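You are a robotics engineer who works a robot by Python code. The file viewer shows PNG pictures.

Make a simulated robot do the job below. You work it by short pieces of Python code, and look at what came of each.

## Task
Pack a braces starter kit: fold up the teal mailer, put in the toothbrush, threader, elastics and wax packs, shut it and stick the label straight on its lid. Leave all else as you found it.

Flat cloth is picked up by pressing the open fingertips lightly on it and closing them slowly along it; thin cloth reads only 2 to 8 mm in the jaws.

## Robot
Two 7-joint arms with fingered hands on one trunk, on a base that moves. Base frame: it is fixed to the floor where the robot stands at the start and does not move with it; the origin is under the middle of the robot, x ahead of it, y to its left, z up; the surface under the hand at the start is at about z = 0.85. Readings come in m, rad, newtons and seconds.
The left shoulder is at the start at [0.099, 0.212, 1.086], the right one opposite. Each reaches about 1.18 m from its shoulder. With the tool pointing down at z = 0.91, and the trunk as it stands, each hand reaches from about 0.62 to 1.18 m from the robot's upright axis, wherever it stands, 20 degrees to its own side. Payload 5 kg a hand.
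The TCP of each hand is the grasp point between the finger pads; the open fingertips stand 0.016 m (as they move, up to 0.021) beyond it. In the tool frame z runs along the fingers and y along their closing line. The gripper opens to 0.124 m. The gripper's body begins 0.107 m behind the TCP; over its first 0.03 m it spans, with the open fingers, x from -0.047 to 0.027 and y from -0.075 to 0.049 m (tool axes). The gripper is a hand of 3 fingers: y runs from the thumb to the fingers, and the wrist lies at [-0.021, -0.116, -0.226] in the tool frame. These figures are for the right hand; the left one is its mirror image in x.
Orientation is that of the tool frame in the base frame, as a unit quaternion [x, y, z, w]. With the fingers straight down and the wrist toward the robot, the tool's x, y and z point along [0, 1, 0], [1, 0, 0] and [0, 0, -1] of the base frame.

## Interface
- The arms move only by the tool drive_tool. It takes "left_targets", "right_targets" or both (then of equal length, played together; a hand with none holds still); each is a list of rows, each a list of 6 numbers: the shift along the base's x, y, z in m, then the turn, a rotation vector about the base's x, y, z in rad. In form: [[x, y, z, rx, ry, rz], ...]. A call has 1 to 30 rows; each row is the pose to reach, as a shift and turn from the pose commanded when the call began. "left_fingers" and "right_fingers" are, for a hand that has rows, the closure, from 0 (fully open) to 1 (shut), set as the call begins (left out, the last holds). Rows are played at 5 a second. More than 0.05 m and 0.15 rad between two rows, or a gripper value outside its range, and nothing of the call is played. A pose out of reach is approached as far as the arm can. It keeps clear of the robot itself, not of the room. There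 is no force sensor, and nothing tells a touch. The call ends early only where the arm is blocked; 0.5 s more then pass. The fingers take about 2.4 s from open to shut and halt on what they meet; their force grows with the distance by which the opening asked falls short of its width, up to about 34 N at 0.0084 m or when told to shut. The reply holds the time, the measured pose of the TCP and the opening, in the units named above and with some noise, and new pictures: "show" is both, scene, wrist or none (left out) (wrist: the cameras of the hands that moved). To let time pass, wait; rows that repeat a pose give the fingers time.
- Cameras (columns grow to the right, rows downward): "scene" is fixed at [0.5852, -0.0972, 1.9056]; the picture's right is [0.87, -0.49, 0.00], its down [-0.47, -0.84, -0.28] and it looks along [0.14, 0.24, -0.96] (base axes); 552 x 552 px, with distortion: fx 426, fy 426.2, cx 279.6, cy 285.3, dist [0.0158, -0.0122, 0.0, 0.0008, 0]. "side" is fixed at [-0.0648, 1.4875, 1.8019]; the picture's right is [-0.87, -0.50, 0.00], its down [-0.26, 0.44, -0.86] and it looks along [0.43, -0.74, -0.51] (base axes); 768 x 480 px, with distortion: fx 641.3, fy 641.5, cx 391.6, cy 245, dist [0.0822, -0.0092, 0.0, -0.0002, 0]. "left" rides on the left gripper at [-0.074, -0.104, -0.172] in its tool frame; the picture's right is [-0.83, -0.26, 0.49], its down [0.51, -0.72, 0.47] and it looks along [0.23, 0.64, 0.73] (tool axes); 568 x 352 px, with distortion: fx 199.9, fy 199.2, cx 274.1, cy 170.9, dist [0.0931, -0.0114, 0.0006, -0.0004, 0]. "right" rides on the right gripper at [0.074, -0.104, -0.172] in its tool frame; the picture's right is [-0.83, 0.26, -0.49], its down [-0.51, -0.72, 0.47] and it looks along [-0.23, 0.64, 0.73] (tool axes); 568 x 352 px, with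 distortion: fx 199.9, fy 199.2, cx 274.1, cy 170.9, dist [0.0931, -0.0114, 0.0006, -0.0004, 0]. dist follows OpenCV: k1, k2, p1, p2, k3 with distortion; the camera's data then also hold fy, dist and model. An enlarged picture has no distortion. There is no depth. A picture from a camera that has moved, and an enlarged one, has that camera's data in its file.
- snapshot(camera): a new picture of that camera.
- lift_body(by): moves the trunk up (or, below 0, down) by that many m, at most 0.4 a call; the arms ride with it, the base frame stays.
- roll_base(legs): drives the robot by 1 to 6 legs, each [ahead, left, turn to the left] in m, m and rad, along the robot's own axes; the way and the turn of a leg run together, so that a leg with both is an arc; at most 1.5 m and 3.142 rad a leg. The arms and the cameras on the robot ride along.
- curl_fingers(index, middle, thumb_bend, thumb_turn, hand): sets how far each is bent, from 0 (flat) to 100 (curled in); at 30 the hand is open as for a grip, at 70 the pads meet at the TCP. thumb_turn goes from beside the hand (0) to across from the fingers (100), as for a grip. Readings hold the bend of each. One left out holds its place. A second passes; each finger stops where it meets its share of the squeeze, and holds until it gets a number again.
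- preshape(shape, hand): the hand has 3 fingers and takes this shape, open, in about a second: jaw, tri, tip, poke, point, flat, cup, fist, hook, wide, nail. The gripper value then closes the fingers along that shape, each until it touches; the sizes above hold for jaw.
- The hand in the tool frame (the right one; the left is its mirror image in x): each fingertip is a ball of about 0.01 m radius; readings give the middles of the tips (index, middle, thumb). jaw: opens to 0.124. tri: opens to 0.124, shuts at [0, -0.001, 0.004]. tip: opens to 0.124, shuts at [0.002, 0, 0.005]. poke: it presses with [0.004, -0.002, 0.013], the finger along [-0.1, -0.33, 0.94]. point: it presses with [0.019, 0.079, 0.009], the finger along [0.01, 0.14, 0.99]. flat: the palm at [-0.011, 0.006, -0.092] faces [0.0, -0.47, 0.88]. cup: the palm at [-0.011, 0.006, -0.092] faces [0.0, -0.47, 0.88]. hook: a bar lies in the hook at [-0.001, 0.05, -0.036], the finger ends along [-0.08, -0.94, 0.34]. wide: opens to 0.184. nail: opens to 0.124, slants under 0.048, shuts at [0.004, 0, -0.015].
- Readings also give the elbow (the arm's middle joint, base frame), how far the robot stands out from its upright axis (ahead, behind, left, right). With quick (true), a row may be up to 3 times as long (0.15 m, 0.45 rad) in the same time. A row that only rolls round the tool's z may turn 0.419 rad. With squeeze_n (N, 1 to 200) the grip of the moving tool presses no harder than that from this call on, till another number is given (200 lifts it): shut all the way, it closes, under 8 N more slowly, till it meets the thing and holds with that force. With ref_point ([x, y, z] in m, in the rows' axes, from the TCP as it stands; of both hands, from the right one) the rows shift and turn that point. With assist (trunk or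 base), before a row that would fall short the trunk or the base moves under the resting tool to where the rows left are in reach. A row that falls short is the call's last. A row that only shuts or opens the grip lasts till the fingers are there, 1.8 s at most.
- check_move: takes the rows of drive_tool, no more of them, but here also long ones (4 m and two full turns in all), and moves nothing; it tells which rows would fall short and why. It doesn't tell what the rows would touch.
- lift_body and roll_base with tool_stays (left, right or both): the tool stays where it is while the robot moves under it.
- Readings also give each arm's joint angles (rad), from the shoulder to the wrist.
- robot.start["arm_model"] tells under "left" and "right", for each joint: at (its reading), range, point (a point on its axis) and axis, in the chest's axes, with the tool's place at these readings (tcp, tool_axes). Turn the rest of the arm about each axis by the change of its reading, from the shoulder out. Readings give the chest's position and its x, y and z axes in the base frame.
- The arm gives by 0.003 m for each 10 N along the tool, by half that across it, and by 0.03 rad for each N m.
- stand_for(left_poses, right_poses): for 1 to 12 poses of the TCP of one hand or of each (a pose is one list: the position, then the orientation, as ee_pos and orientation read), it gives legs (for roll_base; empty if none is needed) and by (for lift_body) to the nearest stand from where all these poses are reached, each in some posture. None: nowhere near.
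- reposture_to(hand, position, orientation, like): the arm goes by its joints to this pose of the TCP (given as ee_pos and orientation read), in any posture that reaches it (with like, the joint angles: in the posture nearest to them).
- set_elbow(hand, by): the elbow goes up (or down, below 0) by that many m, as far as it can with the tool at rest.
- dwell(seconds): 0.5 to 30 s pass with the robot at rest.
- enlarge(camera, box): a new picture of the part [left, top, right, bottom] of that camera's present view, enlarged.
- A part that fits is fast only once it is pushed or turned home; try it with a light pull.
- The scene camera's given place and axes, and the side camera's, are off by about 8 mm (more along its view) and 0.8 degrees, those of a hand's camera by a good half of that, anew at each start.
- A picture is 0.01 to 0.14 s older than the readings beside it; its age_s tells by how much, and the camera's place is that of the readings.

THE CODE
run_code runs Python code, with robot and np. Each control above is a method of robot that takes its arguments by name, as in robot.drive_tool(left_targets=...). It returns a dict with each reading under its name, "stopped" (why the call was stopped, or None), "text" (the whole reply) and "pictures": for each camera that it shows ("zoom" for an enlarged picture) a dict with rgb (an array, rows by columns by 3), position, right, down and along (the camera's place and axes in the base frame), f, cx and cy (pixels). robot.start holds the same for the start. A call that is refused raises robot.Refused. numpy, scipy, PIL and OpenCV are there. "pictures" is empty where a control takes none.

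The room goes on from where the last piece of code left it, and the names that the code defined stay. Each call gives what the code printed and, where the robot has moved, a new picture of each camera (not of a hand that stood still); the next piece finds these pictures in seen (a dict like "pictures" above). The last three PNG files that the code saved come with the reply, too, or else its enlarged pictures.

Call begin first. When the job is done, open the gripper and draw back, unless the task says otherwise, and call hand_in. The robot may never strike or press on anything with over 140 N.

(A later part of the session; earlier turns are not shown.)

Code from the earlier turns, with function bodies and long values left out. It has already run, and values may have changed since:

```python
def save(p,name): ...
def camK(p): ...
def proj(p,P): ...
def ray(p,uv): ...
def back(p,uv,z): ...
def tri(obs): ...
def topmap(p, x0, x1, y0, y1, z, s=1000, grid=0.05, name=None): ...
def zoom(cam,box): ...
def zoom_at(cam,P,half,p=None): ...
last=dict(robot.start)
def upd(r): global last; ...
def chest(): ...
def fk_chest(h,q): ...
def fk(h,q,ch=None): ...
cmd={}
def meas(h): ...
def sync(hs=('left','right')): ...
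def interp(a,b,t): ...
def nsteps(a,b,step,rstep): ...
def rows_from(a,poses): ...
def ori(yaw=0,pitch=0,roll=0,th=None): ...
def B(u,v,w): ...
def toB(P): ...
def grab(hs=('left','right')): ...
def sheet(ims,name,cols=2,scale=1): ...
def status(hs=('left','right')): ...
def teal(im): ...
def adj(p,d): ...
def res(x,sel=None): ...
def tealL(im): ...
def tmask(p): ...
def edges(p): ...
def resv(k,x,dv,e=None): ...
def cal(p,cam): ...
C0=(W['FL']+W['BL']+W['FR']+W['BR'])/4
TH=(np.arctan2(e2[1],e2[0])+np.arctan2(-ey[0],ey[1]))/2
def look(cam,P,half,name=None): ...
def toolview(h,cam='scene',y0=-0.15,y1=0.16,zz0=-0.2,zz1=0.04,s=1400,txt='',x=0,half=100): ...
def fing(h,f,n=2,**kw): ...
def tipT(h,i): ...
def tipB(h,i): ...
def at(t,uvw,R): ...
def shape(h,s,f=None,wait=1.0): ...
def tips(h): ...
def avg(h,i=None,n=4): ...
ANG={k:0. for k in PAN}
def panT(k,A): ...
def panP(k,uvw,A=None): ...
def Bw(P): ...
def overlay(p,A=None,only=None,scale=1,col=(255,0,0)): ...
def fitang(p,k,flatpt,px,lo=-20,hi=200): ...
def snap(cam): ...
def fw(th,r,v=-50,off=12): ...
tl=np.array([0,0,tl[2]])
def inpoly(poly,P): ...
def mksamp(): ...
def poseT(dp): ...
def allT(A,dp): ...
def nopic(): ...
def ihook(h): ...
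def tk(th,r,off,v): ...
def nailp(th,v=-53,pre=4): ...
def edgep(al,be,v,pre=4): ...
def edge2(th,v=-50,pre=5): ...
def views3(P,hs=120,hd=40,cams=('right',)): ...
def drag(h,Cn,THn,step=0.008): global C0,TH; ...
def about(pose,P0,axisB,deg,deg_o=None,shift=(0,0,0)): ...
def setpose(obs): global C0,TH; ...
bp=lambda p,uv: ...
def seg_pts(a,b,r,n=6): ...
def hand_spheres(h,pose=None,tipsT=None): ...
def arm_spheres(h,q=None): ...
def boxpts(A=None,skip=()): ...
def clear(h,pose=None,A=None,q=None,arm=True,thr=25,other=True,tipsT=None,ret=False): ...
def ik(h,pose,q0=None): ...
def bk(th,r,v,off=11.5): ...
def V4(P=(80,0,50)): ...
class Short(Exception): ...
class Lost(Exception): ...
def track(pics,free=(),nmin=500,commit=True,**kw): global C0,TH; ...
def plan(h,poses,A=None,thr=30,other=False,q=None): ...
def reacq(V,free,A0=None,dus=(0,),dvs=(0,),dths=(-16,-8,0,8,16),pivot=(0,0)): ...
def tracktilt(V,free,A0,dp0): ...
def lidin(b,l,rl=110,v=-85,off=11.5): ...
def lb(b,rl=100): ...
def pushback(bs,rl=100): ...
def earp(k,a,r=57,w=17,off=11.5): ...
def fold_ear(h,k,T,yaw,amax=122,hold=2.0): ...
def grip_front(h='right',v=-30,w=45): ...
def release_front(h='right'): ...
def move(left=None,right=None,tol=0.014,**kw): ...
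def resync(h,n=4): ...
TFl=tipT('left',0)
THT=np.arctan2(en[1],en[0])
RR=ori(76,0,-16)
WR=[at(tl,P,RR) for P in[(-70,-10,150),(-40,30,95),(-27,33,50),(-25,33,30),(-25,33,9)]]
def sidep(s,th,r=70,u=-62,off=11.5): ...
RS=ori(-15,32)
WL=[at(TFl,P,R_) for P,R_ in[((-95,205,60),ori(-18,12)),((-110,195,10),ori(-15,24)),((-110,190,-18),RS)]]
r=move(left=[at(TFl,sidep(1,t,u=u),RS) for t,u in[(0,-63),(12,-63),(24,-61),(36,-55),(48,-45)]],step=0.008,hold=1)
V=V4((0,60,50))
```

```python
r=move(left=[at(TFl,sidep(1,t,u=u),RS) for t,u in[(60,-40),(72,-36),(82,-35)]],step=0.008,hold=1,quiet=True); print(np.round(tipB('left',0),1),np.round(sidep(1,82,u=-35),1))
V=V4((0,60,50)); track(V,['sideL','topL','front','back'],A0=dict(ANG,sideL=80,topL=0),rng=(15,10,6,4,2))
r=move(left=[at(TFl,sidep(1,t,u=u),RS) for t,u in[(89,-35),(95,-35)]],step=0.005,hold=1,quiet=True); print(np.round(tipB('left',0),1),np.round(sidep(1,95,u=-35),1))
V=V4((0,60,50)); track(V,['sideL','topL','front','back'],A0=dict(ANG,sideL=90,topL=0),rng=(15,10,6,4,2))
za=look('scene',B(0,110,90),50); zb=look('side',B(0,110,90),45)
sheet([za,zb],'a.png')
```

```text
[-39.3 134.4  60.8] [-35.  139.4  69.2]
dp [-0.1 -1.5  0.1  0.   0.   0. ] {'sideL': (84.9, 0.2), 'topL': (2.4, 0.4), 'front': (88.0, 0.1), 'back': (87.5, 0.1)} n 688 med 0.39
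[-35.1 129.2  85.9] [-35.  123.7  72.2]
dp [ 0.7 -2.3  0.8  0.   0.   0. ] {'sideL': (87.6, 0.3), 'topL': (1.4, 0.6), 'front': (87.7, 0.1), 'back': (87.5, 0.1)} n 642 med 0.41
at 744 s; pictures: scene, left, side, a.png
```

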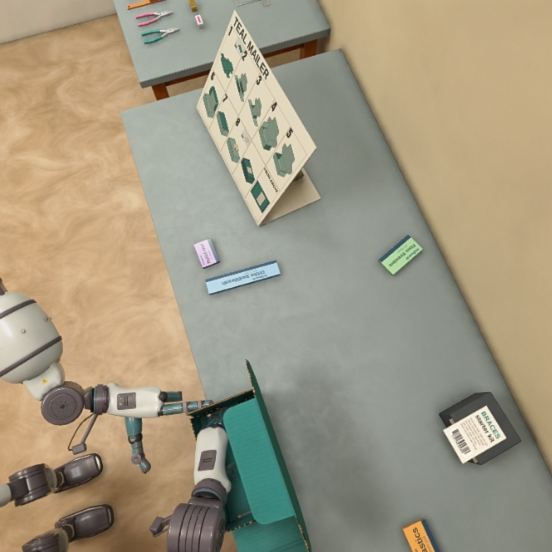

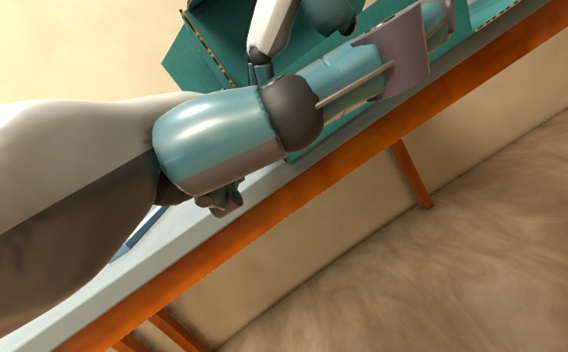

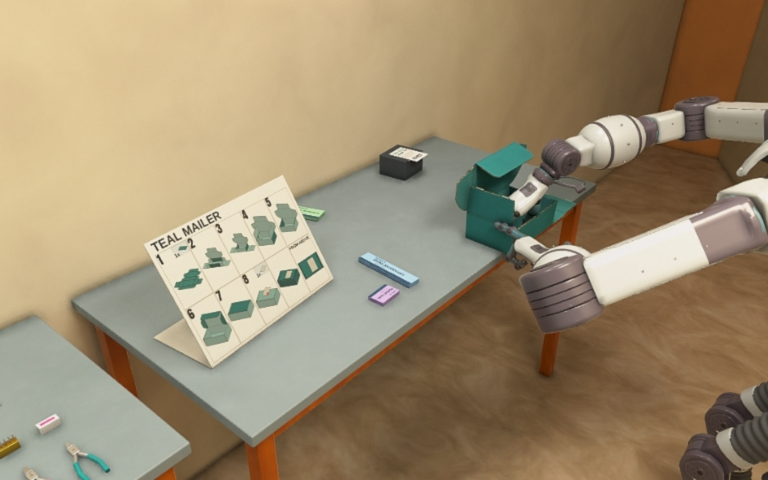

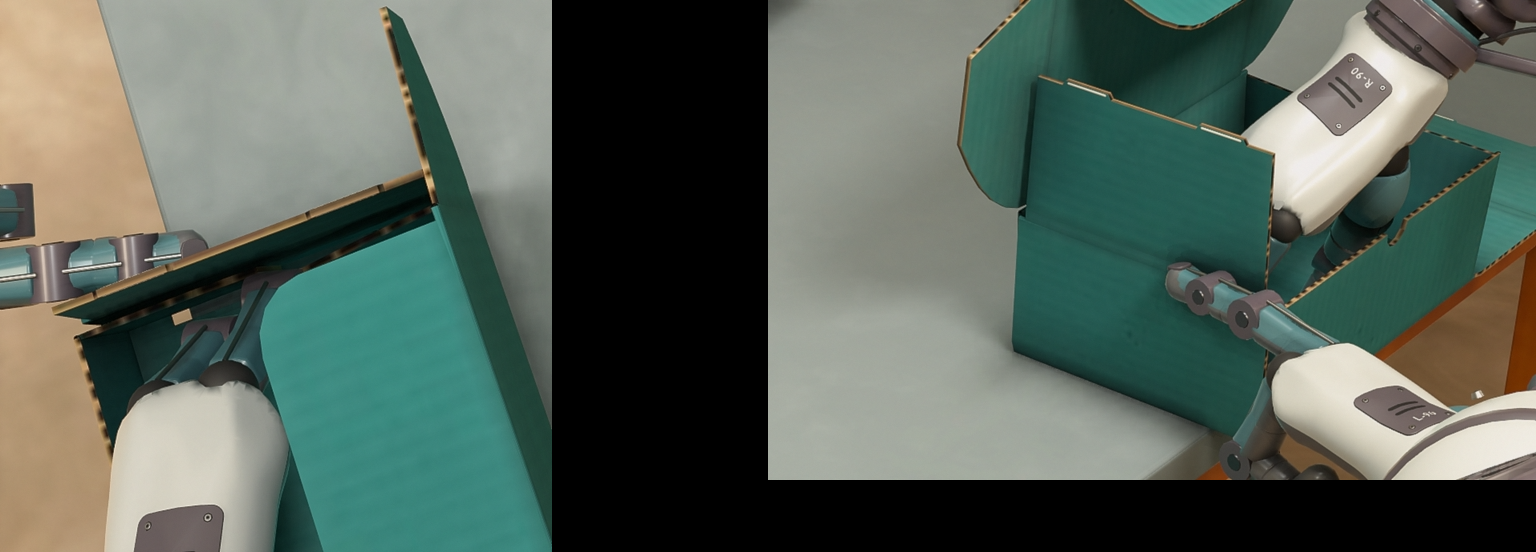

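```python
upd(robot.dwell(seconds=5))
r=move(left=[at(TFl,sidep(1,t,u=-38),RS) for t in(80,65,50)]+[at(TFl,(-100,190,60),RS),at(TFl,(-110,210,110),ori(-25,15))],step=0.015,rstep=0.08,quiet=True)
V=V4((0,60,50)); reacq(V,['sideL','topL','front','back'],dict(ANG,sideL=65,topL=0),dths=(0,))
p,R=cmd['right']; r=move(right=[(p+[0,0,0.02],R),at(tl,(-35,25,70),RR),at(tl,(-70,-30,150),RR),at(tl,(-150,-200,150),ori(40,0,0))],step=0.02,quiet=True)
upd(robot.preshape(shape='jaw',hand='right')); upd(robot.curl_fingers(index=0,middle=100,thumb_bend=45,thumb_turn=0,hand='right'))
shape('left','jaw',0.35,wait=1.5); TFr=tipT('right',0); print(last['right_fingertips'],last['left_fingertips'])
RL=ori(-76,0,16)
WL=[at(tl,P,R_) for P,R_ in[((-190,200,170),ori(-40,5,0)),((-150,60,170),ori(-70,0,12)),((-70,0,150),RL),((-38,-30,95),RL),((-25,-33,50),RL),((-23,-33,30),RL),((-23,-33,9),RL)]]; plan('left',WL,thr=25)
RS=ori(15,32)
WR=[at(TFr,P,R_) for P,R_ in[((-95,-205,60),ori(18,12)),((-110,-195,10),ori(15,24)),((-110,-190,-18),RS)]]; plan('right',WR,thr=20)
nopic()
```

```text
dp [-0.3  0.1  0.3  0.   0.   0. ] {'sideL': (62.7, 0.3), 'topL': (1.2, 0.6), 'front': (87.0, 0.1), 'back': (87.5, 0.0)} n 813 med 0.41
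[[0.0174, 0.1209, -0.0334], [-0.014, -0.0094, -0.0702], [0.1267, -0.0211, -0.0808]] [[-0.0082, 0.0503, 0.0052], [0.0147, 0.0511, 0.006], [0.0002, -0.0515, 0.0034]]
0 [ 2.2   1.25 -1.9   2.35  1.14 -0.78  0.59] 0.0 left clear: 
1 [ 2.21  0.85 -1.9   2.18  1.27 -0.75  0.2 ] 0.0 left clear: 
2 [ 2.16  0.67 -1.89  1.95  1.32 -0.67  0.02] 0.0 left clear: 
3 [ 2.08  0.57 -1.91  1.82  1.27 -0.62  0.02] 0.0 left clear: thumb-front:21
4 [ 2.02  0.54 -1.93  1.76  1.23 -0.57  0.01] 0.0 left clear: middle-ebR:18 thumb-front:21 index-efR:22
5 [ 1.99  0.53 -1.93  1.74  1.2  -0.55  0.01] 0.0 left clear: index-base:15 index-table:16 thumb-base:16 middle-ebR:17 thumb-table:17 middle-base:20 thumb-front:20 index-efR:22 middle-table:22 index-ebR:23
6 [ 1.96  0.53 -1.94  1.72  1.17 -0.54  0.02] 0.0 left clear: index-base:-6 index-table:-5 thumb-base:-5 thumb-table:-4 middle-base:0 middle-table:1 thumb-front:13 middle-ebR:17 palm-front:21 index-efR:22 index-ebR:23
0 [ 1.27  1.37 -1.4   2.28  0.31 -0.69  1.12] 0.0 right clear: 
1 [ 0.97  1.28 -1.34  2.21 -0.39 -0.69  1.61] 0.0 right clear: 
2 [ 0.85  1.19 -1.3   2.09 -0.77 -0.7   1.86] 0.0 right clear:
at 766 s; pictures: scene, right, left, side, n.png
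```

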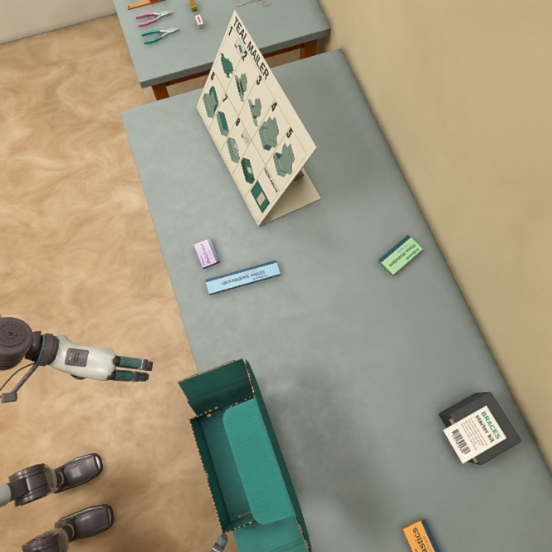

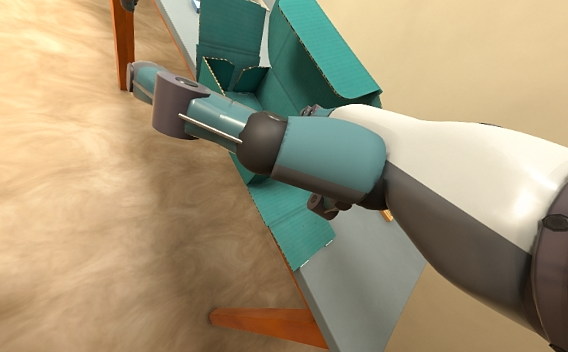

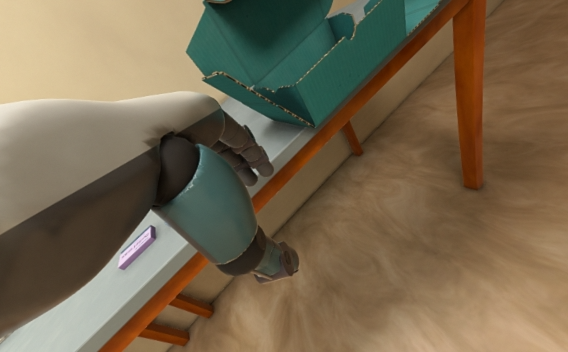

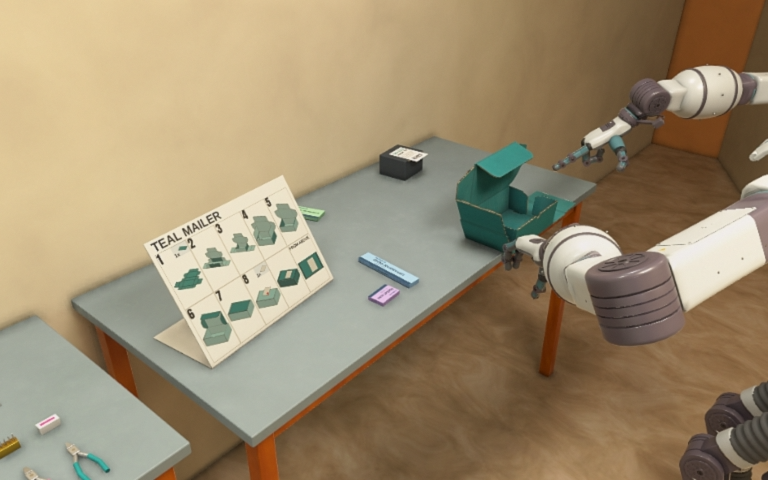

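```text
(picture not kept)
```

```python
r=move(right=[at(TFr,(-110,-215,120),ori(25,5))]+WR,step=0.02,rstep=0.08)
r=move(left=WL[:6],step=0.022,quiet=True); r=move(left=WL[6],step=0.008,hold=1); tips('left')
V=V4((0,-30,50)); track(V,['sideL','front','back','efL','ebL','efR','ebR'])
r=move(right=at(TFr,(-64,-188,-18),RS),step=0.01,hold=1); tips('right')
r=move(right=[at(TFr,sidep(-1,t,u=u),RS) for t,u in[(0,-64),(12,-63),(24,-61),(36,-55),(48,-45)]],step=0.008,hold=1,quiet=True); tips('right')
V=V4((0,-30,50)); track(V,['sideR','front','back'],A0=dict(ANG,sideR=46),rng=(20,12,8,5,3,2))
r=move(right=[at(TFr,sidep(-1,t,u=u),RS) for t,u in[(60,-40),(72,-36),(82,-35),(92,-35)]],step=0.008,hold=1,quiet=True)
V=V4((0,-30,50)); track(V,['sideR','topR','front','back'],A0=dict(ANG,sideR=87),rng=(15,10,6,4,2))
za=look('scene',B(0,-110,90),50); upd(robot.dwell(seconds=4))
r=move(right=[at(TFr,sidep(-1,t,u=-38),RS) for t in(80,65,50)]+[at(TFr,(-100,-190,60),RS),at(TFr,(-110,-210,110),ori(25,15))],step=0.015,rstep=0.08,quiet=True)
V=V4((0,-30,50)); reacq(V,['sideR','sideL','front','back','efR','ebR'],dict(ANG,sideR=63,topR=0),dths=(0,))
sheet([za,overlay(V[0])],'a.png')
```

```text
R B [-188.4 -228.  -110.3] err [-1.   0.7  0.1] rot [-0.004 -0.002 -0.003] gap 0.1724 q [ 0.94  1.2  -1.42  2.09 -0.79 -0.73  1.91] elbow [-600. -620.  249.]
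L B [-26.1 -32.8  18.9] err [-1.9  0.5  5.6] rot [-0.017  0.002 -0.004] gap 0.081 q [ 2.04  0.51 -2.03  1.73  1.19 -0.46  0.08] elbow [-262.  435.  428.]
left tips [[-20.8, -83.0, 12.4], [1.1, -77.9, 19.1], [-37.3, 17.5, 14.8]] bend [44.0, 44.0, 44.0, 99.0]
dp [ 0.8 -0.6 -0.2  0.   0.   0. ] {'sideL': (64.4, 0.1), 'front': (86.4, 0.1), 'back': (87.7, 0.1), 'efL': (87.2, 0.3), 'ebL': (88.1, 0.3), 'efR': (84.4, 0.5), 'ebR': (97.4, 1.4)} n 740 med 0.3
R B [-141.4 -225.9 -108.4] err [-0.1  1.2  2. ] rot [-0.003 -0.004 -0.001] gap 0.1723 q [ 1.01  1.15 -1.42  2.02 -0.71 -0.68  1.86] elbow [-574. -614.  239.]
right tips [[-64.3, -188.2, -19.8], [-181.6, -251.1, -54.0], [-236.2, -119.8, -41.9]] bend [0.0, 100.0, 34.0, 2.0]
right tips [[-47.3, -169.3, 50.9], [-163.4, -238.8, 8.2], [-217.2, -107.2, 21.2]] bend [0.0, 100.0, 34.0, 2.0]
dp [-0.8 -1.3  0.4  0.   0.   0. ] {'sideR': (58.2, 0.1), 'front': (86.9, 0.1), 'back': (87.6, 0.1)} n 703 med 0.37
dp [-0.4  5.5 -0.8  0.   0.   0. ] {'sideR': (86.9, 0.3), 'topR': (5.6, 0.5), 'front': (86.5, 0.1), 'back': (87.9, 0.1)} n 695 med 0.4
dp [ 0.4  1.2 -0.2  0.   0.   0. ] {'sideR': (60.3, 0.1), 'sideL': (64.1, 0.1), 'front': (86.0, 0.1), 'back': (87.8, 0.1), 'efR': (83.7, 0.6), 'ebR': (91.4, 0.6)} n 814 med 0.39
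at 793 s; pictures: scene, right, left, side, a.png
```

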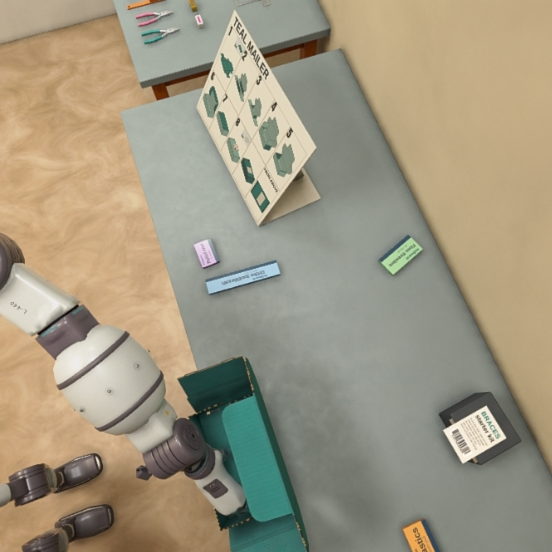

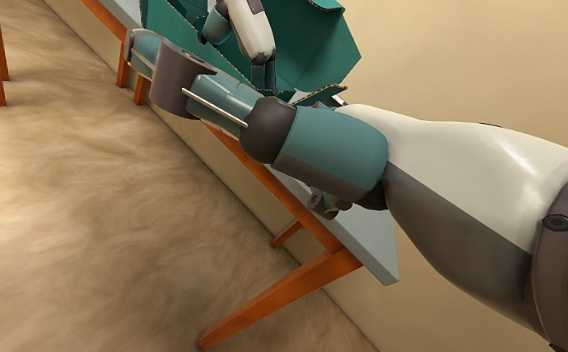

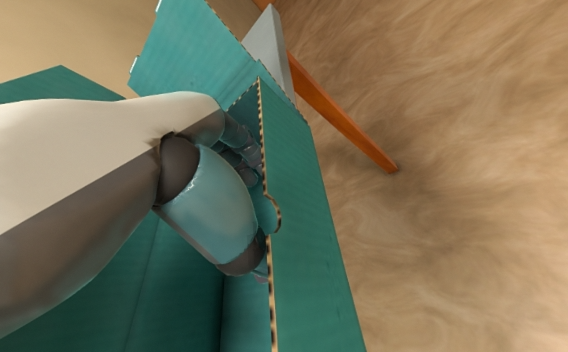

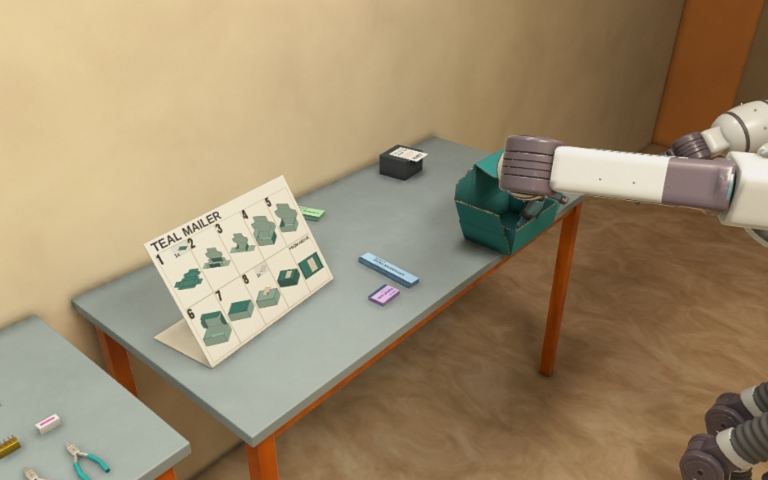

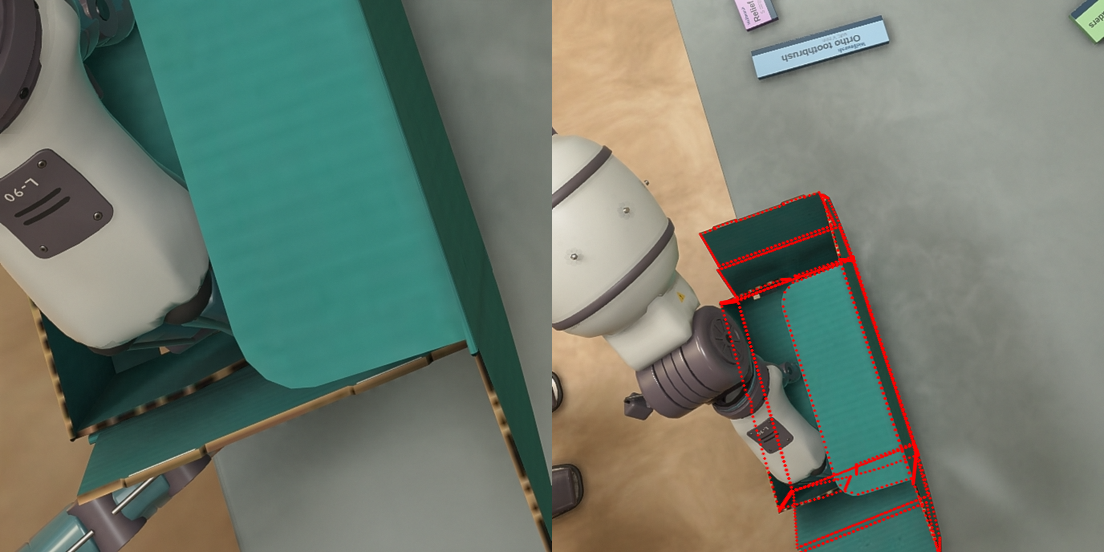

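```python
r=move(right=[at(TFr,(-120,-260,150),ori(35,5))],step=0.02,quiet=True)
p,R=cmd['left']; r=move(left=[(p+[0,0,0.02],R),at(tl,(-35,-25,70),RL),at(tl,(-70,10,150),RL),at(tl,(-90,30,165),ori(0,0,0))],step=0.02,quiet=True)
fing('left',0.55,3); shape('right','jaw',0.55,wait=0.5)
V=V4((0,0,50)); track(V,['sideR','sideL','front','back'])
grip_front('left',30)
V=V4((0,0,50)); track(V,['front'],rng=(15,10,6,4,2))
Cs=C0.copy(); Ts=TH; Ct=np.array([0.585,-0.135])
for f in(0.5,1):
    drag('left',Cs[:2]+(Ct-Cs[:2])*f,Ts+(THT-Ts)*f,step=0.012)
    V=V4((0,0,50)); track(V,['front','back'],rng=(20,12,8,5,3,2)); print(C0,np.degrees(TH))
release_front('left')
r=move(left=(B(-140,200,200),ori(-30,10)),right=(B(-140,-200,200),ori(30,10)),step=0.03,quiet=True)
r=upd(robot.roll_base(legs=[[0.12,0.01,0]],tool_stays='both')); print(r['stopped'],last['robot x, y, heading']); resync('left'); resync('right')
V=V4((0,0,50)); track(V,['sideR','sideL','front','back','lid','efL','efR','ebL','ebR','tuck'])
sheet([overlay(V[1]),overlay(V[2])],'a.png')
```

```text
dp [-0.2  0.2 -0.   0.   0.   0. ] {'sideR': (60.3, 0.1), 'sideL': (64.2, 0.1), 'front': (85.6, 0.1), 'back': (87.8, 0.0)} n 1159 med 0.61
0 [ 2.15  0.62 -1.84  2.09  0.93 -1.32  1.61] 0.0 left clear: 
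1 [ 2.07  0.61 -1.89  2.06  0.83 -1.28  1.64] 0.0 left clear: 
2 [ 2.    0.59 -1.93  2.02  0.75 -1.24  1.67] 0.0 left clear: 
gap 0.0
dp [-0.6  0.9  0.2  0.   0.   0. ] {'front': (86.7, 0.1)} n 922 med 0.62
L B [-80.6  28.7  51.3] err [ 0.4 -0.7  0.9] rot [-0.    -0.003  0.   ] gap 0.0 q [ 2.    0.59 -1.91  1.89  0.78 -1.16  1.57] elbow [-340.  444.  418.]
dp [-4.8  0.7 -0.3  0.   0.   0. ] {'front': (91.8, 0.1), 'back': (88.2, 0.1)} n 836 med 0.8
[ 0.5257 -0.1376  0.851 ] -10.394212584159217
L B [-77.3  28.9  51.9] err [-0.9  0.5  1.5] rot [0.002 0.001 0.003] gap 0.0 q [ 2.    0.57 -1.9   1.74  0.84 -1.09  1.47] elbow [-383.  426.  417.]
dp [-1.  -0.6  0.5  0.   0.   0. ] {'front': (92.8, 0.1), 'back': (88.3, 0.1)} n 949 med 0.8
[ 0.5839 -0.1354  0.851 ] -9.531258735871766
None [-0.1551, -0.0079, -0.183]
dp [ 0.3 -1.8 -0.1  0.   0.   0. ] {'sideR': (59.4, 0.1), 'sideL': (61.3, 0.1), 'front': (88.5, 0.1), 'back': (87.2, 0.2), 'lid': (7.3, 0.4), 'efL': (85.3, 0.4), 'efR': (89.2, 0.3), 'ebL': (91.2, 0.3), 'ebR': (93.6, 0.2), 'tuck': (104.5, 0.3)} n 1374 med 0.68
at 830 s; pictures: scene, right, left, side, a.png
```

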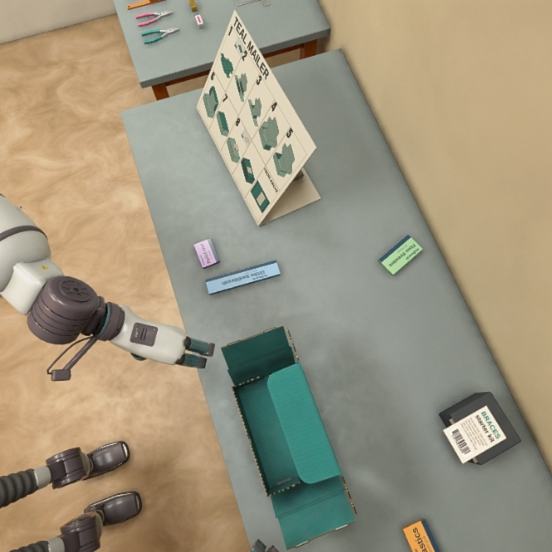

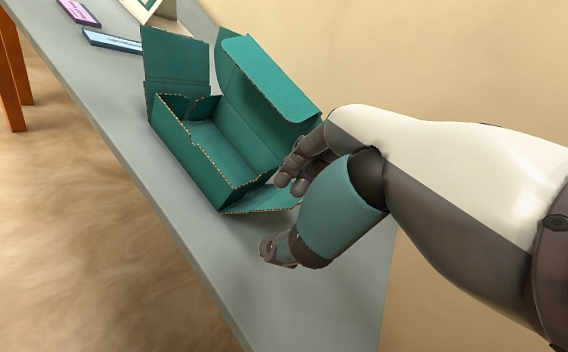

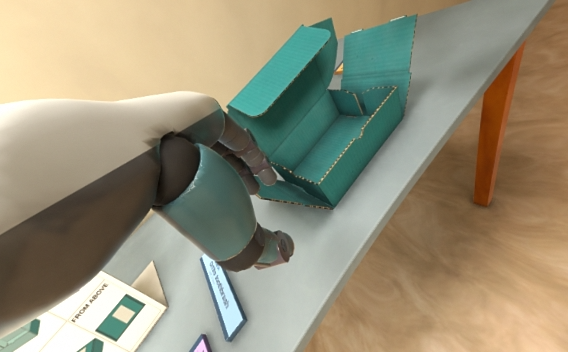

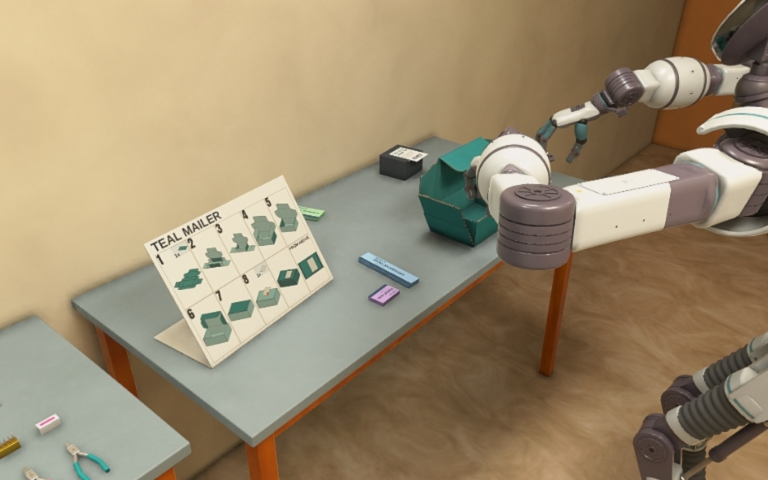

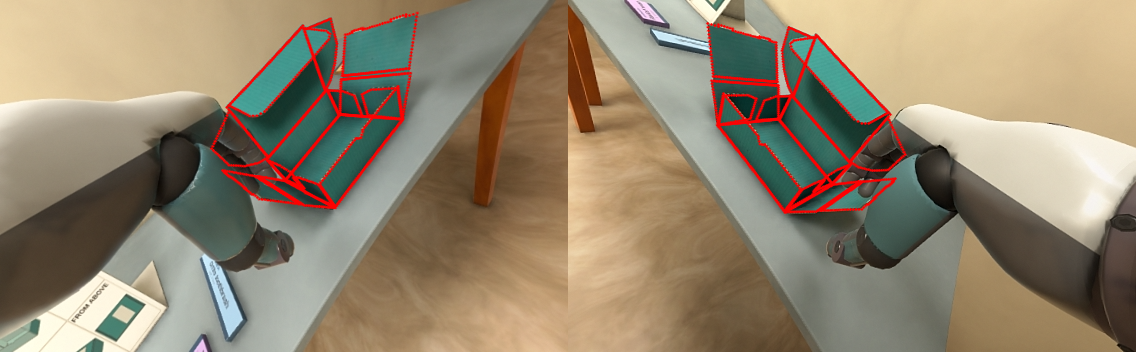

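```python
def rollF(phi,th=88,r=62):
    # (s inward, w) of finger ball centre
    t=np.radians(th-90); f=np.radians(phi); d=lambda a:np.array([np.sin(a),np.cos(a)])
    C2=np.array([0,1.5])+85.2*d(t)+8*d(t+f/2); a=t+f
    return C2+r*d(a)+11.5*np.array([-np.cos(a),np.sin(a)])
def rollpose(h,F,T,u=-36,lean=6):
    s=1 if h=='left' else -1; F=np.array(F,float);T=np.array(T,float); g=np.linalg.norm(F-T); p=np.degrees(np.arctan2(*(F-T)[::-1])); M=(F+T)/2
    R=ori(-s*90,p,s*lean); return at(np.array([0,0,0.0045]),(u,s*(118.3-M[0]),M[1]),R),(143-g)/122,g,p
def rollstep(phi,th=88,r=62):
    F=rollF(phi,th,r)
    if phi<=62: T=F-86*np.array([np.cos(np.radians(40)),np.sin(np.radians(40))])
    else:
        hT=np.interp(phi,[62,90,135,160,183],[78,72,60,44,30]); T=np.array([-12.5-hT*np.sin(np.radians(90-th)),hT])
    return F,T
def jawT(h,g):
    m=1 if h=='right' else -1; return [[0.009*m,g/2000,0.0045],[-0.016*m,g/2000,0.0045],[0,-g/2000,0.004]]
RR=ori(80,0,-14); holdR=at(tl,(-27,-58,8.5),RR)
clear('right',holdR,dict(ANG,sideL=88,topL=45,inL=45),thr=20,other=False,tipsT=jawT('right',76))
q=None
for phi,th in[(0,55),(0,88),(30,88),(62,88),(90,88),(112,89),(135,90),(160,90),(183,90)]:
    F,T=rollstep(phi,th); ps,c,g,p_=rollpose('left',F,T); q,e,er=ik('left',ps,q)
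    print(phi,np.round(F),np.round(T),'c %.2f p %.0f'%(c,p_),np.round(q,1),round(e,1),end=' '); clear('left',ps,dict(ANG,sideL=max(th,61),topL=phi/2,inL=phi/2),q=q,thr=14,other=holdR,tipsT=jawT('left',g))
nopic()
```

```text
right clear: thumb-base:-6 index-base:-5 index-table:-5 thumb-table:-5 middle-base:0 middle-table:1 thumb-efR:7 thumb-sideR:10 thumb-front:13 palm-front:18 index-front:20
0 [-98. 122.] [-164.   67.] c 0.47 p 40 [ 2.1  1.  -2.3  1.4  0.2  1.1  0.9] 0.0 left clear: 
0 [-17. 156.] [-83. 101.] c 0.47 p 40 [ 2.1  0.9 -2.2  1.6  0.3  0.9  1. ] 0.0 left clear: index-inL:0 middle-inL:2
30 [ 18. 155.] [-48.  99.] c 0.47 p 40 [ 2.1  0.9 -2.2  1.6  0.3  0.8  1. ] 0.0 left clear: index-inL:0 middle-inL:2
62 [ 49. 135.] [-17.  79.] c 0.47 p 40 [ 2.1  0.9 -2.2  1.6  0.3  0.8  0.9] 0.0 left clear: index-inL:0 thumb-sideL:1 middle-inL:2 thumb-efL:2 thumb-topL:2 thumb-inL:9
90 [ 64. 106.] [-15.  72.] c 0.47 p 23 [ 2.3  0.7 -2.4  1.6  0.2  0.6  1.1] 0.0 left clear: thumb-sideL:-1 index-inL:0 thumb-efL:0 middle-inL:2 thumb-topL:5 thumb-inL:12
112 [67. 80.] [-14.  66.] c 0.50 p 10 [ 2.4  0.6 -2.5  1.7  0.1  0.5  1.2] 0.0 left clear: thumb-efL:-1 thumb-sideL:-1 index-inL:0 thumb-topL:1 middle-inL:2 thumb-inL:7
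135 [59. 54.] [-12.  60.] c 0.58 p -5 [ 2.4  0.5 -2.5  1.7 -0.4  0.4  1.8] 0.0 left clear: thumb-sideL:-4 thumb-topL:-4 thumb-efL:-3 index-inL:0 middle-inL:2 thumb-inL:4
160 [40. 34.] [-12.  44.] c 0.73 p -11 [ 2.4  0.5 -2.5  1.7 -0.6  0.5  2. ] 0.0 left clear: thumb-efL:-6 thumb-topL:-6 thumb-sideL:-5 index-inL:0 thumb-inL:0 middle-inL:1
183 [16. 24.] [-12.  30.] c 0.93 p -12 [ 2.4  0.5 -2.5  1.7 -0.7  0.5  2. ] 0.0 left clear: thumb-efL:-5 thumb-sideL:-4 thumb-topL:-2 index-inL:1 middle-inL:1 thumb-inL:3 index-sideL:5 index-efL:6 middle-sideL:6 middle-efL:8 index-base:11 index-table:12 middle-base:13
at 830 s; pictures: n.png
```

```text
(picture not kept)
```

```python
WR=[at(tl,P,R_) for P,R_ in[((-130,-110,200),ori(70,0,-10)),((-70,-60,160),RR),((-38,-58,90),RR),((-28,-58,50),RR),((-27,-58,30),RR)]]; plan('right',WR,thr=15)
r=move(right=WR,step=0.022,quiet=True); r=move(right=holdR,step=0.008,hold=1); tips('right')
F,T=rollstep(0,50); ps0=rollpose('left',F,T)[0]
r=move(left=[(B(-130,270,190),ori(-60,20)),(ps0[0]+B(-40,30,40)-B(0,0,0),ps0[1])],step=0.025,lf=0.467); 
r=move(left=ps0,step=0.015,hold=1); clear('left',thr=50); tips('left')
WP=[rollpose('left',*rollstep(phi,th))[0] for phi,th in[(0,88),(30,88),(62,88),(90,88),(112,89),(135,90),(160,90),(183,90)]]
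print(robot.check_move(left_targets=rows_from(cmd['left'],WP))['text'])
V=V4((0,0,50)); track(V,['sideL','front','back','lid']); nopic()
```

```text
0 [ 1.78  0.99 -1.34  2.14  1.42 -1.02 -0.13] 0.0 right clear: 
1 [ 1.74  0.83 -1.37  1.96  1.43 -0.97 -0.38] 0.0 right clear: 
2 [ 1.67  0.78 -1.41  1.85  1.39 -0.89 -0.46] 0.0 right clear: thumb-efR:9
3 [ 1.63  0.76 -1.43  1.79  1.37 -0.84 -0.5 ] 0.0 right clear: thumb-efR:6
4 [ 1.6   0.76 -1.44  1.77  1.36 -0.82 -0.51] 0.0 right clear: thumb-efR:6 index-base:15
R B [-27.4 -57.3  20.2] err [0.7 0.5 7.4] rot [ 0.014 -0.008  0.005] gap 0.0558 q [ 1.61  0.76 -1.48  1.76  1.37 -0.77 -0.53] elbow [-349. -515.  303.]
right tips [[-28.0, -20.9, 14.8], [-4.2, -22.8, 20.9], [-32.6, -95.8, 16.0]] bend [53.0, 52.0, 52.0, 100.0]
L B [-76.7 291.7 130.2] err [-0.2 -1.   1.4] rot [-0.003  0.001  0.002] gap 0.0644 q [ 1.54  1.19 -1.41  1.53  2.87 -1.09 -1.83] elbow [-490.  643.  343.]
L B [-37.5 261.5  89.9] err [-1.1 -1.2  1.1] rot [-0.003  0.001  0.002] gap 0.0644 q [ 1.29  1.02 -1.07  1.4   2.65 -1.13 -1.72] elbow [-461.  601.  268.]
left clear: index-inL:31 middle-inL:31 thumb-table:47
left tips [[-44.7, 226.2, 114.0], [-22.3, 225.8, 114.4], [-36.9, 292.1, 60.6]] bend [49.0, 49.0, 51.0, 100.0]
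every row is in reach
left fingertips at the last pose, as now bent (base frame): [[0.553, -0.057, 0.869], [0.575, -0.062, 0.871], [0.574, 0.024, 0.889]]
dp [-1.5 -2.3  0.6  0.   0.   0. ] {'sideL': (60.9, 0.1), 'front': (88.2, 0.1), 'back': (87.0, 0.2), 'lid': (8.5, 0.2)} n 875 med 0.5
at 841 s; pictures: scene, right, left, side, n.png
```

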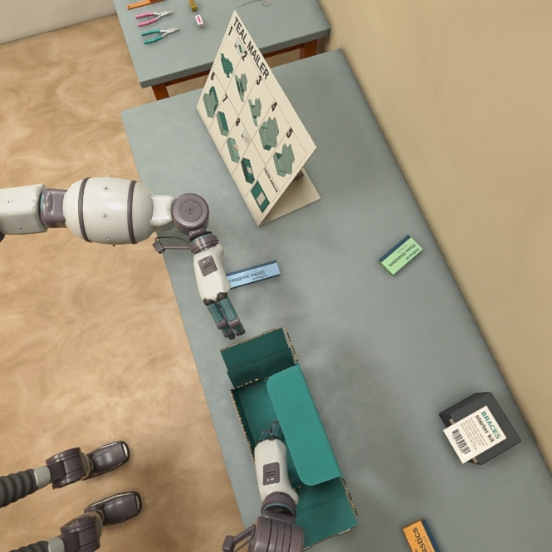

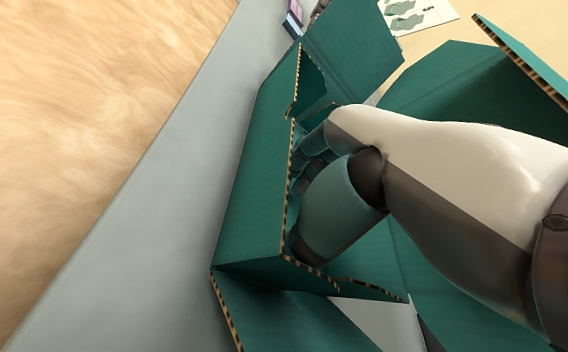

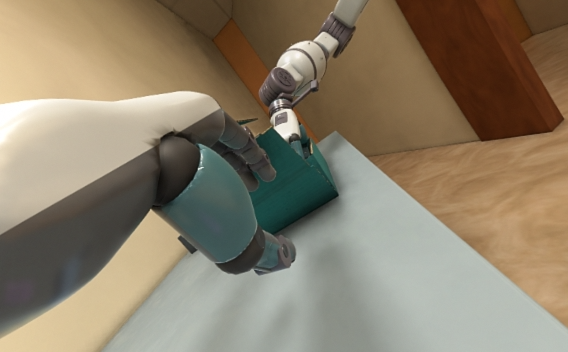

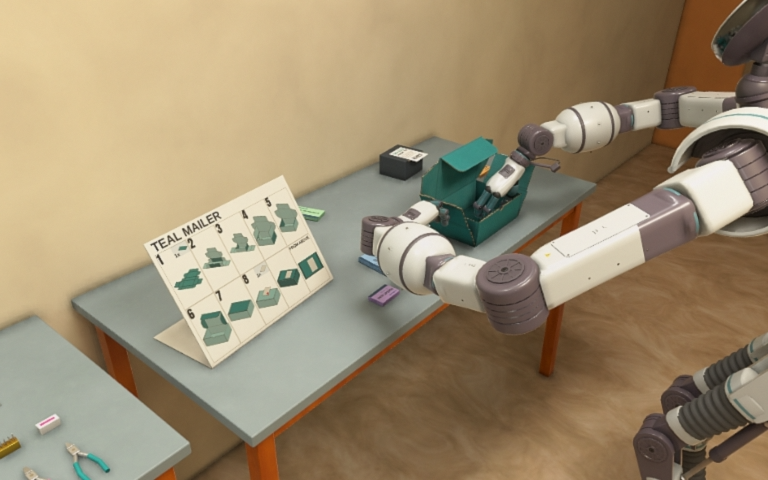

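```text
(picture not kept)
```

```python
r=move(right=at(tl,(-27,-50,30),RR),step=0.01,quiet=True,rf=0.85,hold=4)
holdR=at(tl,(-27,-47,8.5),RR); r=move(right=[at(tl,(-27,-47,25),RR),holdR],step=0.008,hold=1); tips('right')
V=V4((0,0,50)); track(V,['sideL','front','back','lid','efR'])
def rollto(h,seq,c=None,step=0.008,**kw):
    W_=[rollpose(h,*rollstep(phi,th)) for phi,th in seq]; f={('lf' if h=='left' else 'rf'):(W_[-1][1] if c is None else c)} if c!=-1 else {}
    move(**{h:[w[0] for w in W_]},step=step,rstep=0.06,hold=1,quiet=True,**f,**kw)
    s=1 if h=='left' else -1; T_=[tipB(h,i) for i in range(3)]
    print(seq[-1],'aim',np.round(rollstep(*seq[-1])).tolist(),'is',[[round(118.3-s*t[1]),round(t[2])] for t in T_],'err',np.round(toB(meas(h)[0])-toB(cmd[h][0]),1))
rollto('left',[(0,60),(0,70),(0,80),(0,88),(15,88),(30,88),(45,88)],c=-1)
V=V4((0,50,80)); A,dp=track(V,['sideL','topL','inL','front','back'],A0=dict(ANG,sideL=88,topL=22,inL=22),rng=(15,10,6,4,2),commit=False)
sheet([overlay(V[0],A),look('side',B(0,90,90),50)],'a.png')
```

```text
R B [-26.2 -46.8  20. ] err [ 1.8 -0.   7.2] rot [ 0.01  -0.008  0.004] gap 0.0182 q [ 1.61  0.74 -1.48  1.76  1.35 -0.77 -0.51] elbow [-348. -505.  297.]
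right tips [[-29.0, -28.3, 13.0], [-6.5, -31.5, 20.0], [-29.1, -66.2, 16.7]] bend [65.0, 64.0, 64.0, 100.0]
dp [0.4 0.3 0.1 0.  0.  0. ] {'sideL': (61.0, 0.1), 'front': (87.5, 0.1), 'back': (87.8, 0.1), 'lid': (7.4, 0.2), 'efR': (88.7, 0.3)} n 876 med 0.5
(45, 88) aim [[34.0, 147.0], [-32.0, 92.0]] is [[36, 147], [34, 148], [-33, 93]] err [ 0.3 -0.5  0.4]
dp [-0.7 -0.5 -0.3  0.   0.   0. ] {'sideL': (86.2, 0.2), 'topL': (65.1, 2.2), 'inL': (-19.1, 2.4), 'front': (88.3, 0.1), 'back': (87.4, 0.1)} n 765 med 0.62
at 849 s; pictures: scene, right, left, side, a.png
```

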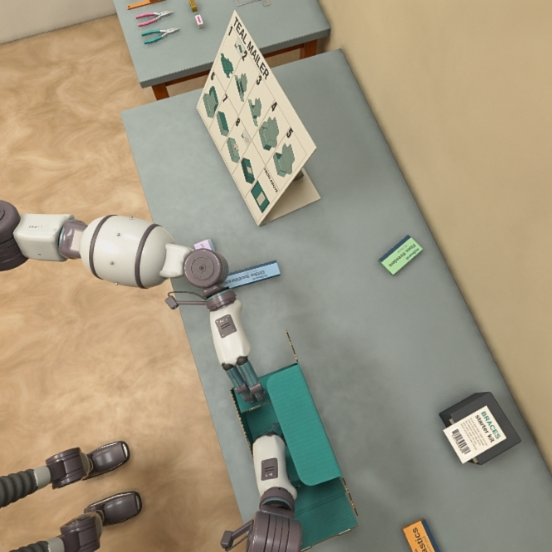

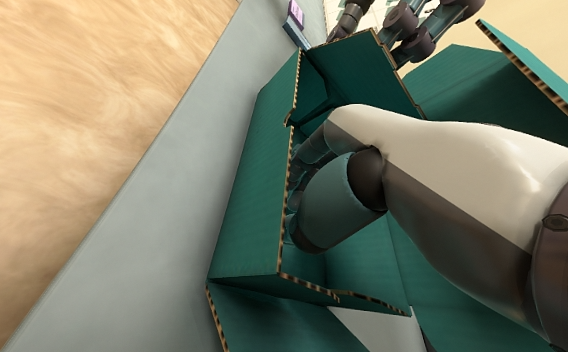

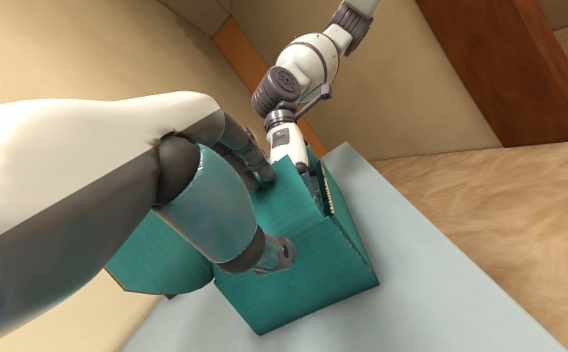

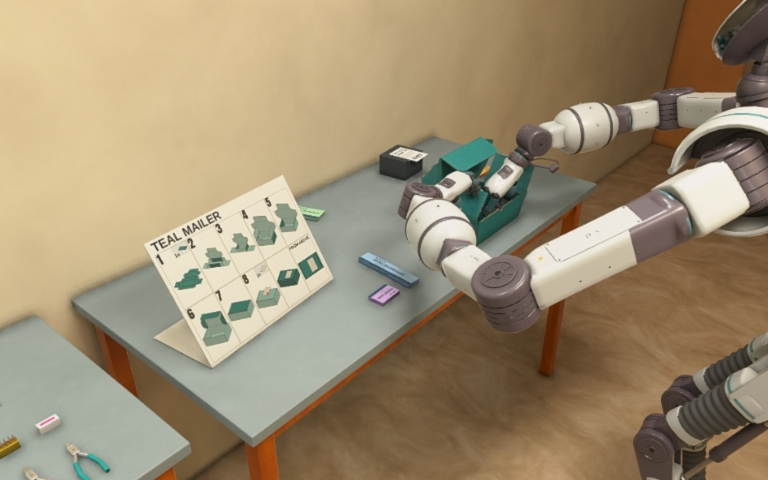

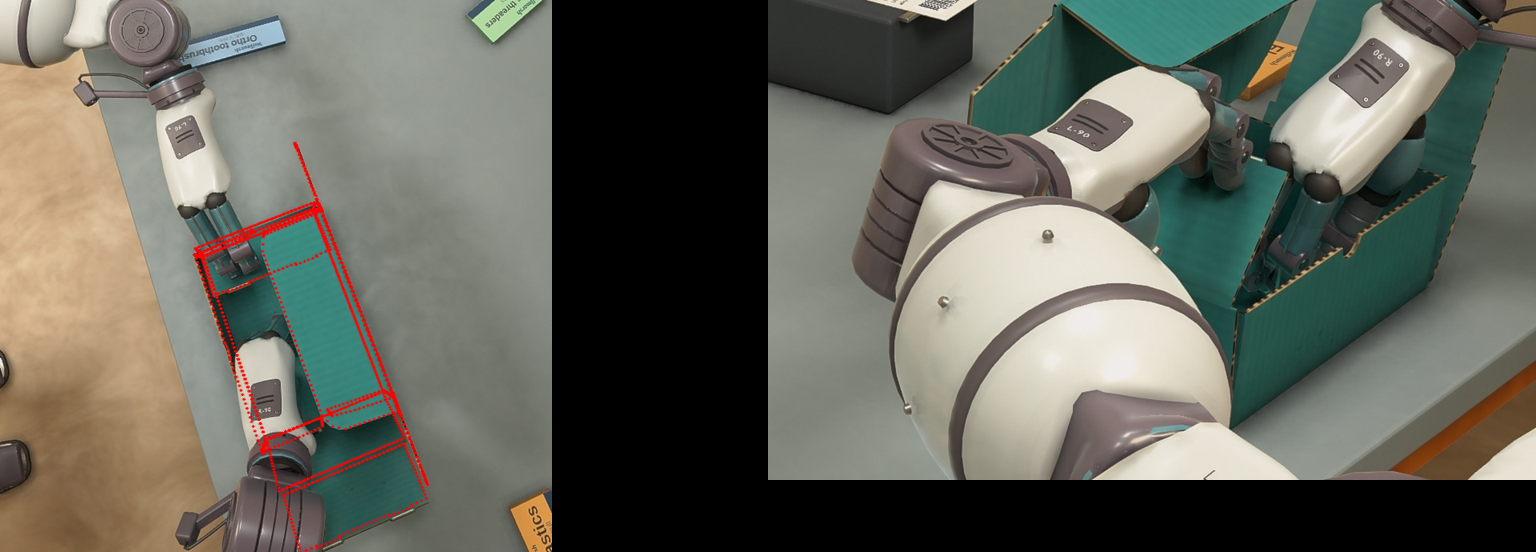

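```python
import inspect
print(C0, TH, ANG)
for h in ['left','right']:
    print(h, [np.round(tipB(h,i),1) for i in range(3)])
V=V4(B(-20,110,70))
sheet(V,'v.png',2,1.0)
```

```text
[ 0.5825 -0.139   0.851 ] -0.1566187309181689 {'base': 0.0, 'front': np.float64(87.5330722136113), 'back': np.float64(87.76906649068232), 'lid': np.float64(7.436343952375383), 'tuck': np.float64(104.46171633468576), 'efL': np.float64(85.31248304516735), 'ebL': np.float64(91.16913423876686), 'sideL': np.float64(61.01518401155103), 'topL': np.float64(1.175531830952801), 'inL': 0.0, 'dustL': 0, 'efR': np.float64(88.73569198263809), 'ebR': np.float64(93.64752238870625), 'sideR': np.float64(59.407715426174946), 'topR': 0, 'inR': 0.0, 'dustR': 0.0}
left [array([-43.2,  81.8, 147.4]), array([-21.1,  84.1, 147.9]), array([-35.5, 151.7,  93.1])]
right [array([-30.7, -28. ,  14.7]), array([ -6.6, -31.5,  21.3]), array([-29.2, -66.1,  18.1])]
at 849 s; pictures: v.png
```

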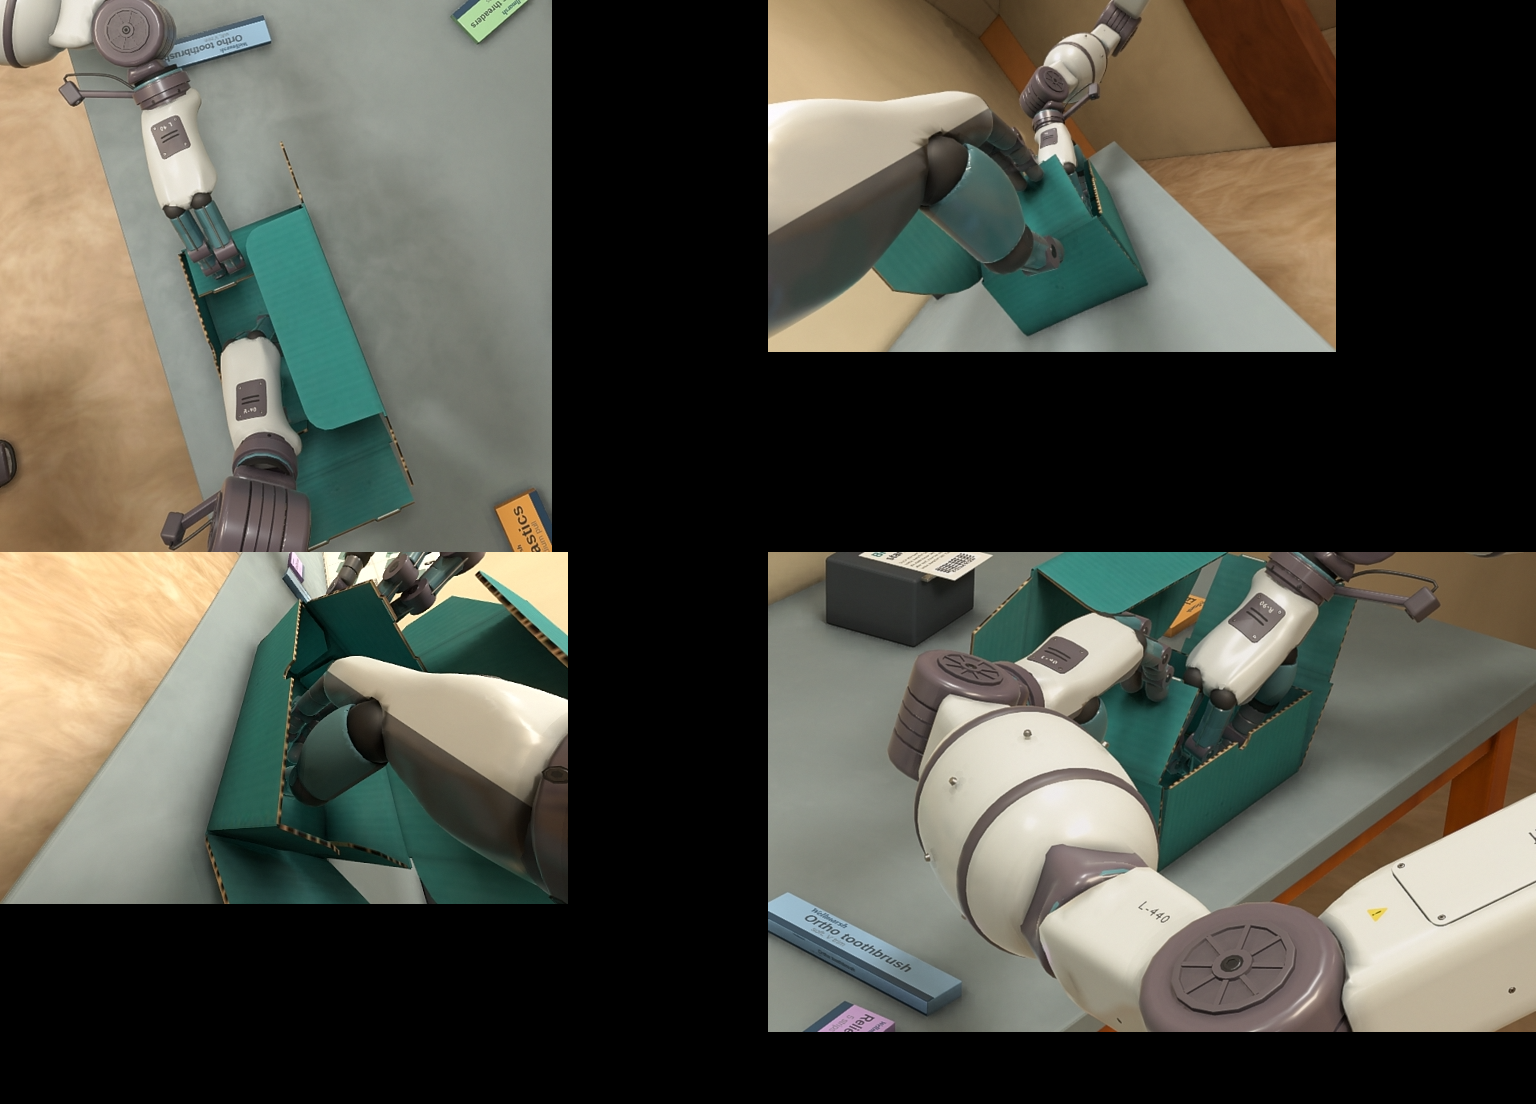

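```python
for ph in [62,75,90,112,135,160,183]:
    p=rollpose('left',*rollstep(ph,88 if ph<=90 else 90)); print(ph,np.round(p[1:],2))
rollto('left',[(62,88),(75,88),(90,88)],c=-1)
V=V4((-20,90,60))
sheet(V,'v.png',2,1.0)
```

```text
62 [ 0.47 86.   40.  ]
75 [ 0.46 86.63 32.91]
90 [ 0.47 86.12 23.37]
112 [ 0.5  81.88  8.76]
135 [ 0.58 72.11 -4.73]
160 [  0.73  53.38 -11.06]
183 [  0.93  29.36 -11.84]
(90, 88) aim [[64.0, 106.0], [-15.0, 72.0]] is [[65, 106], [65, 107], [-16, 74]] err [-1.5 -0.8  0.9]
at 852 s; pictures: scene, left, side, v.png
```

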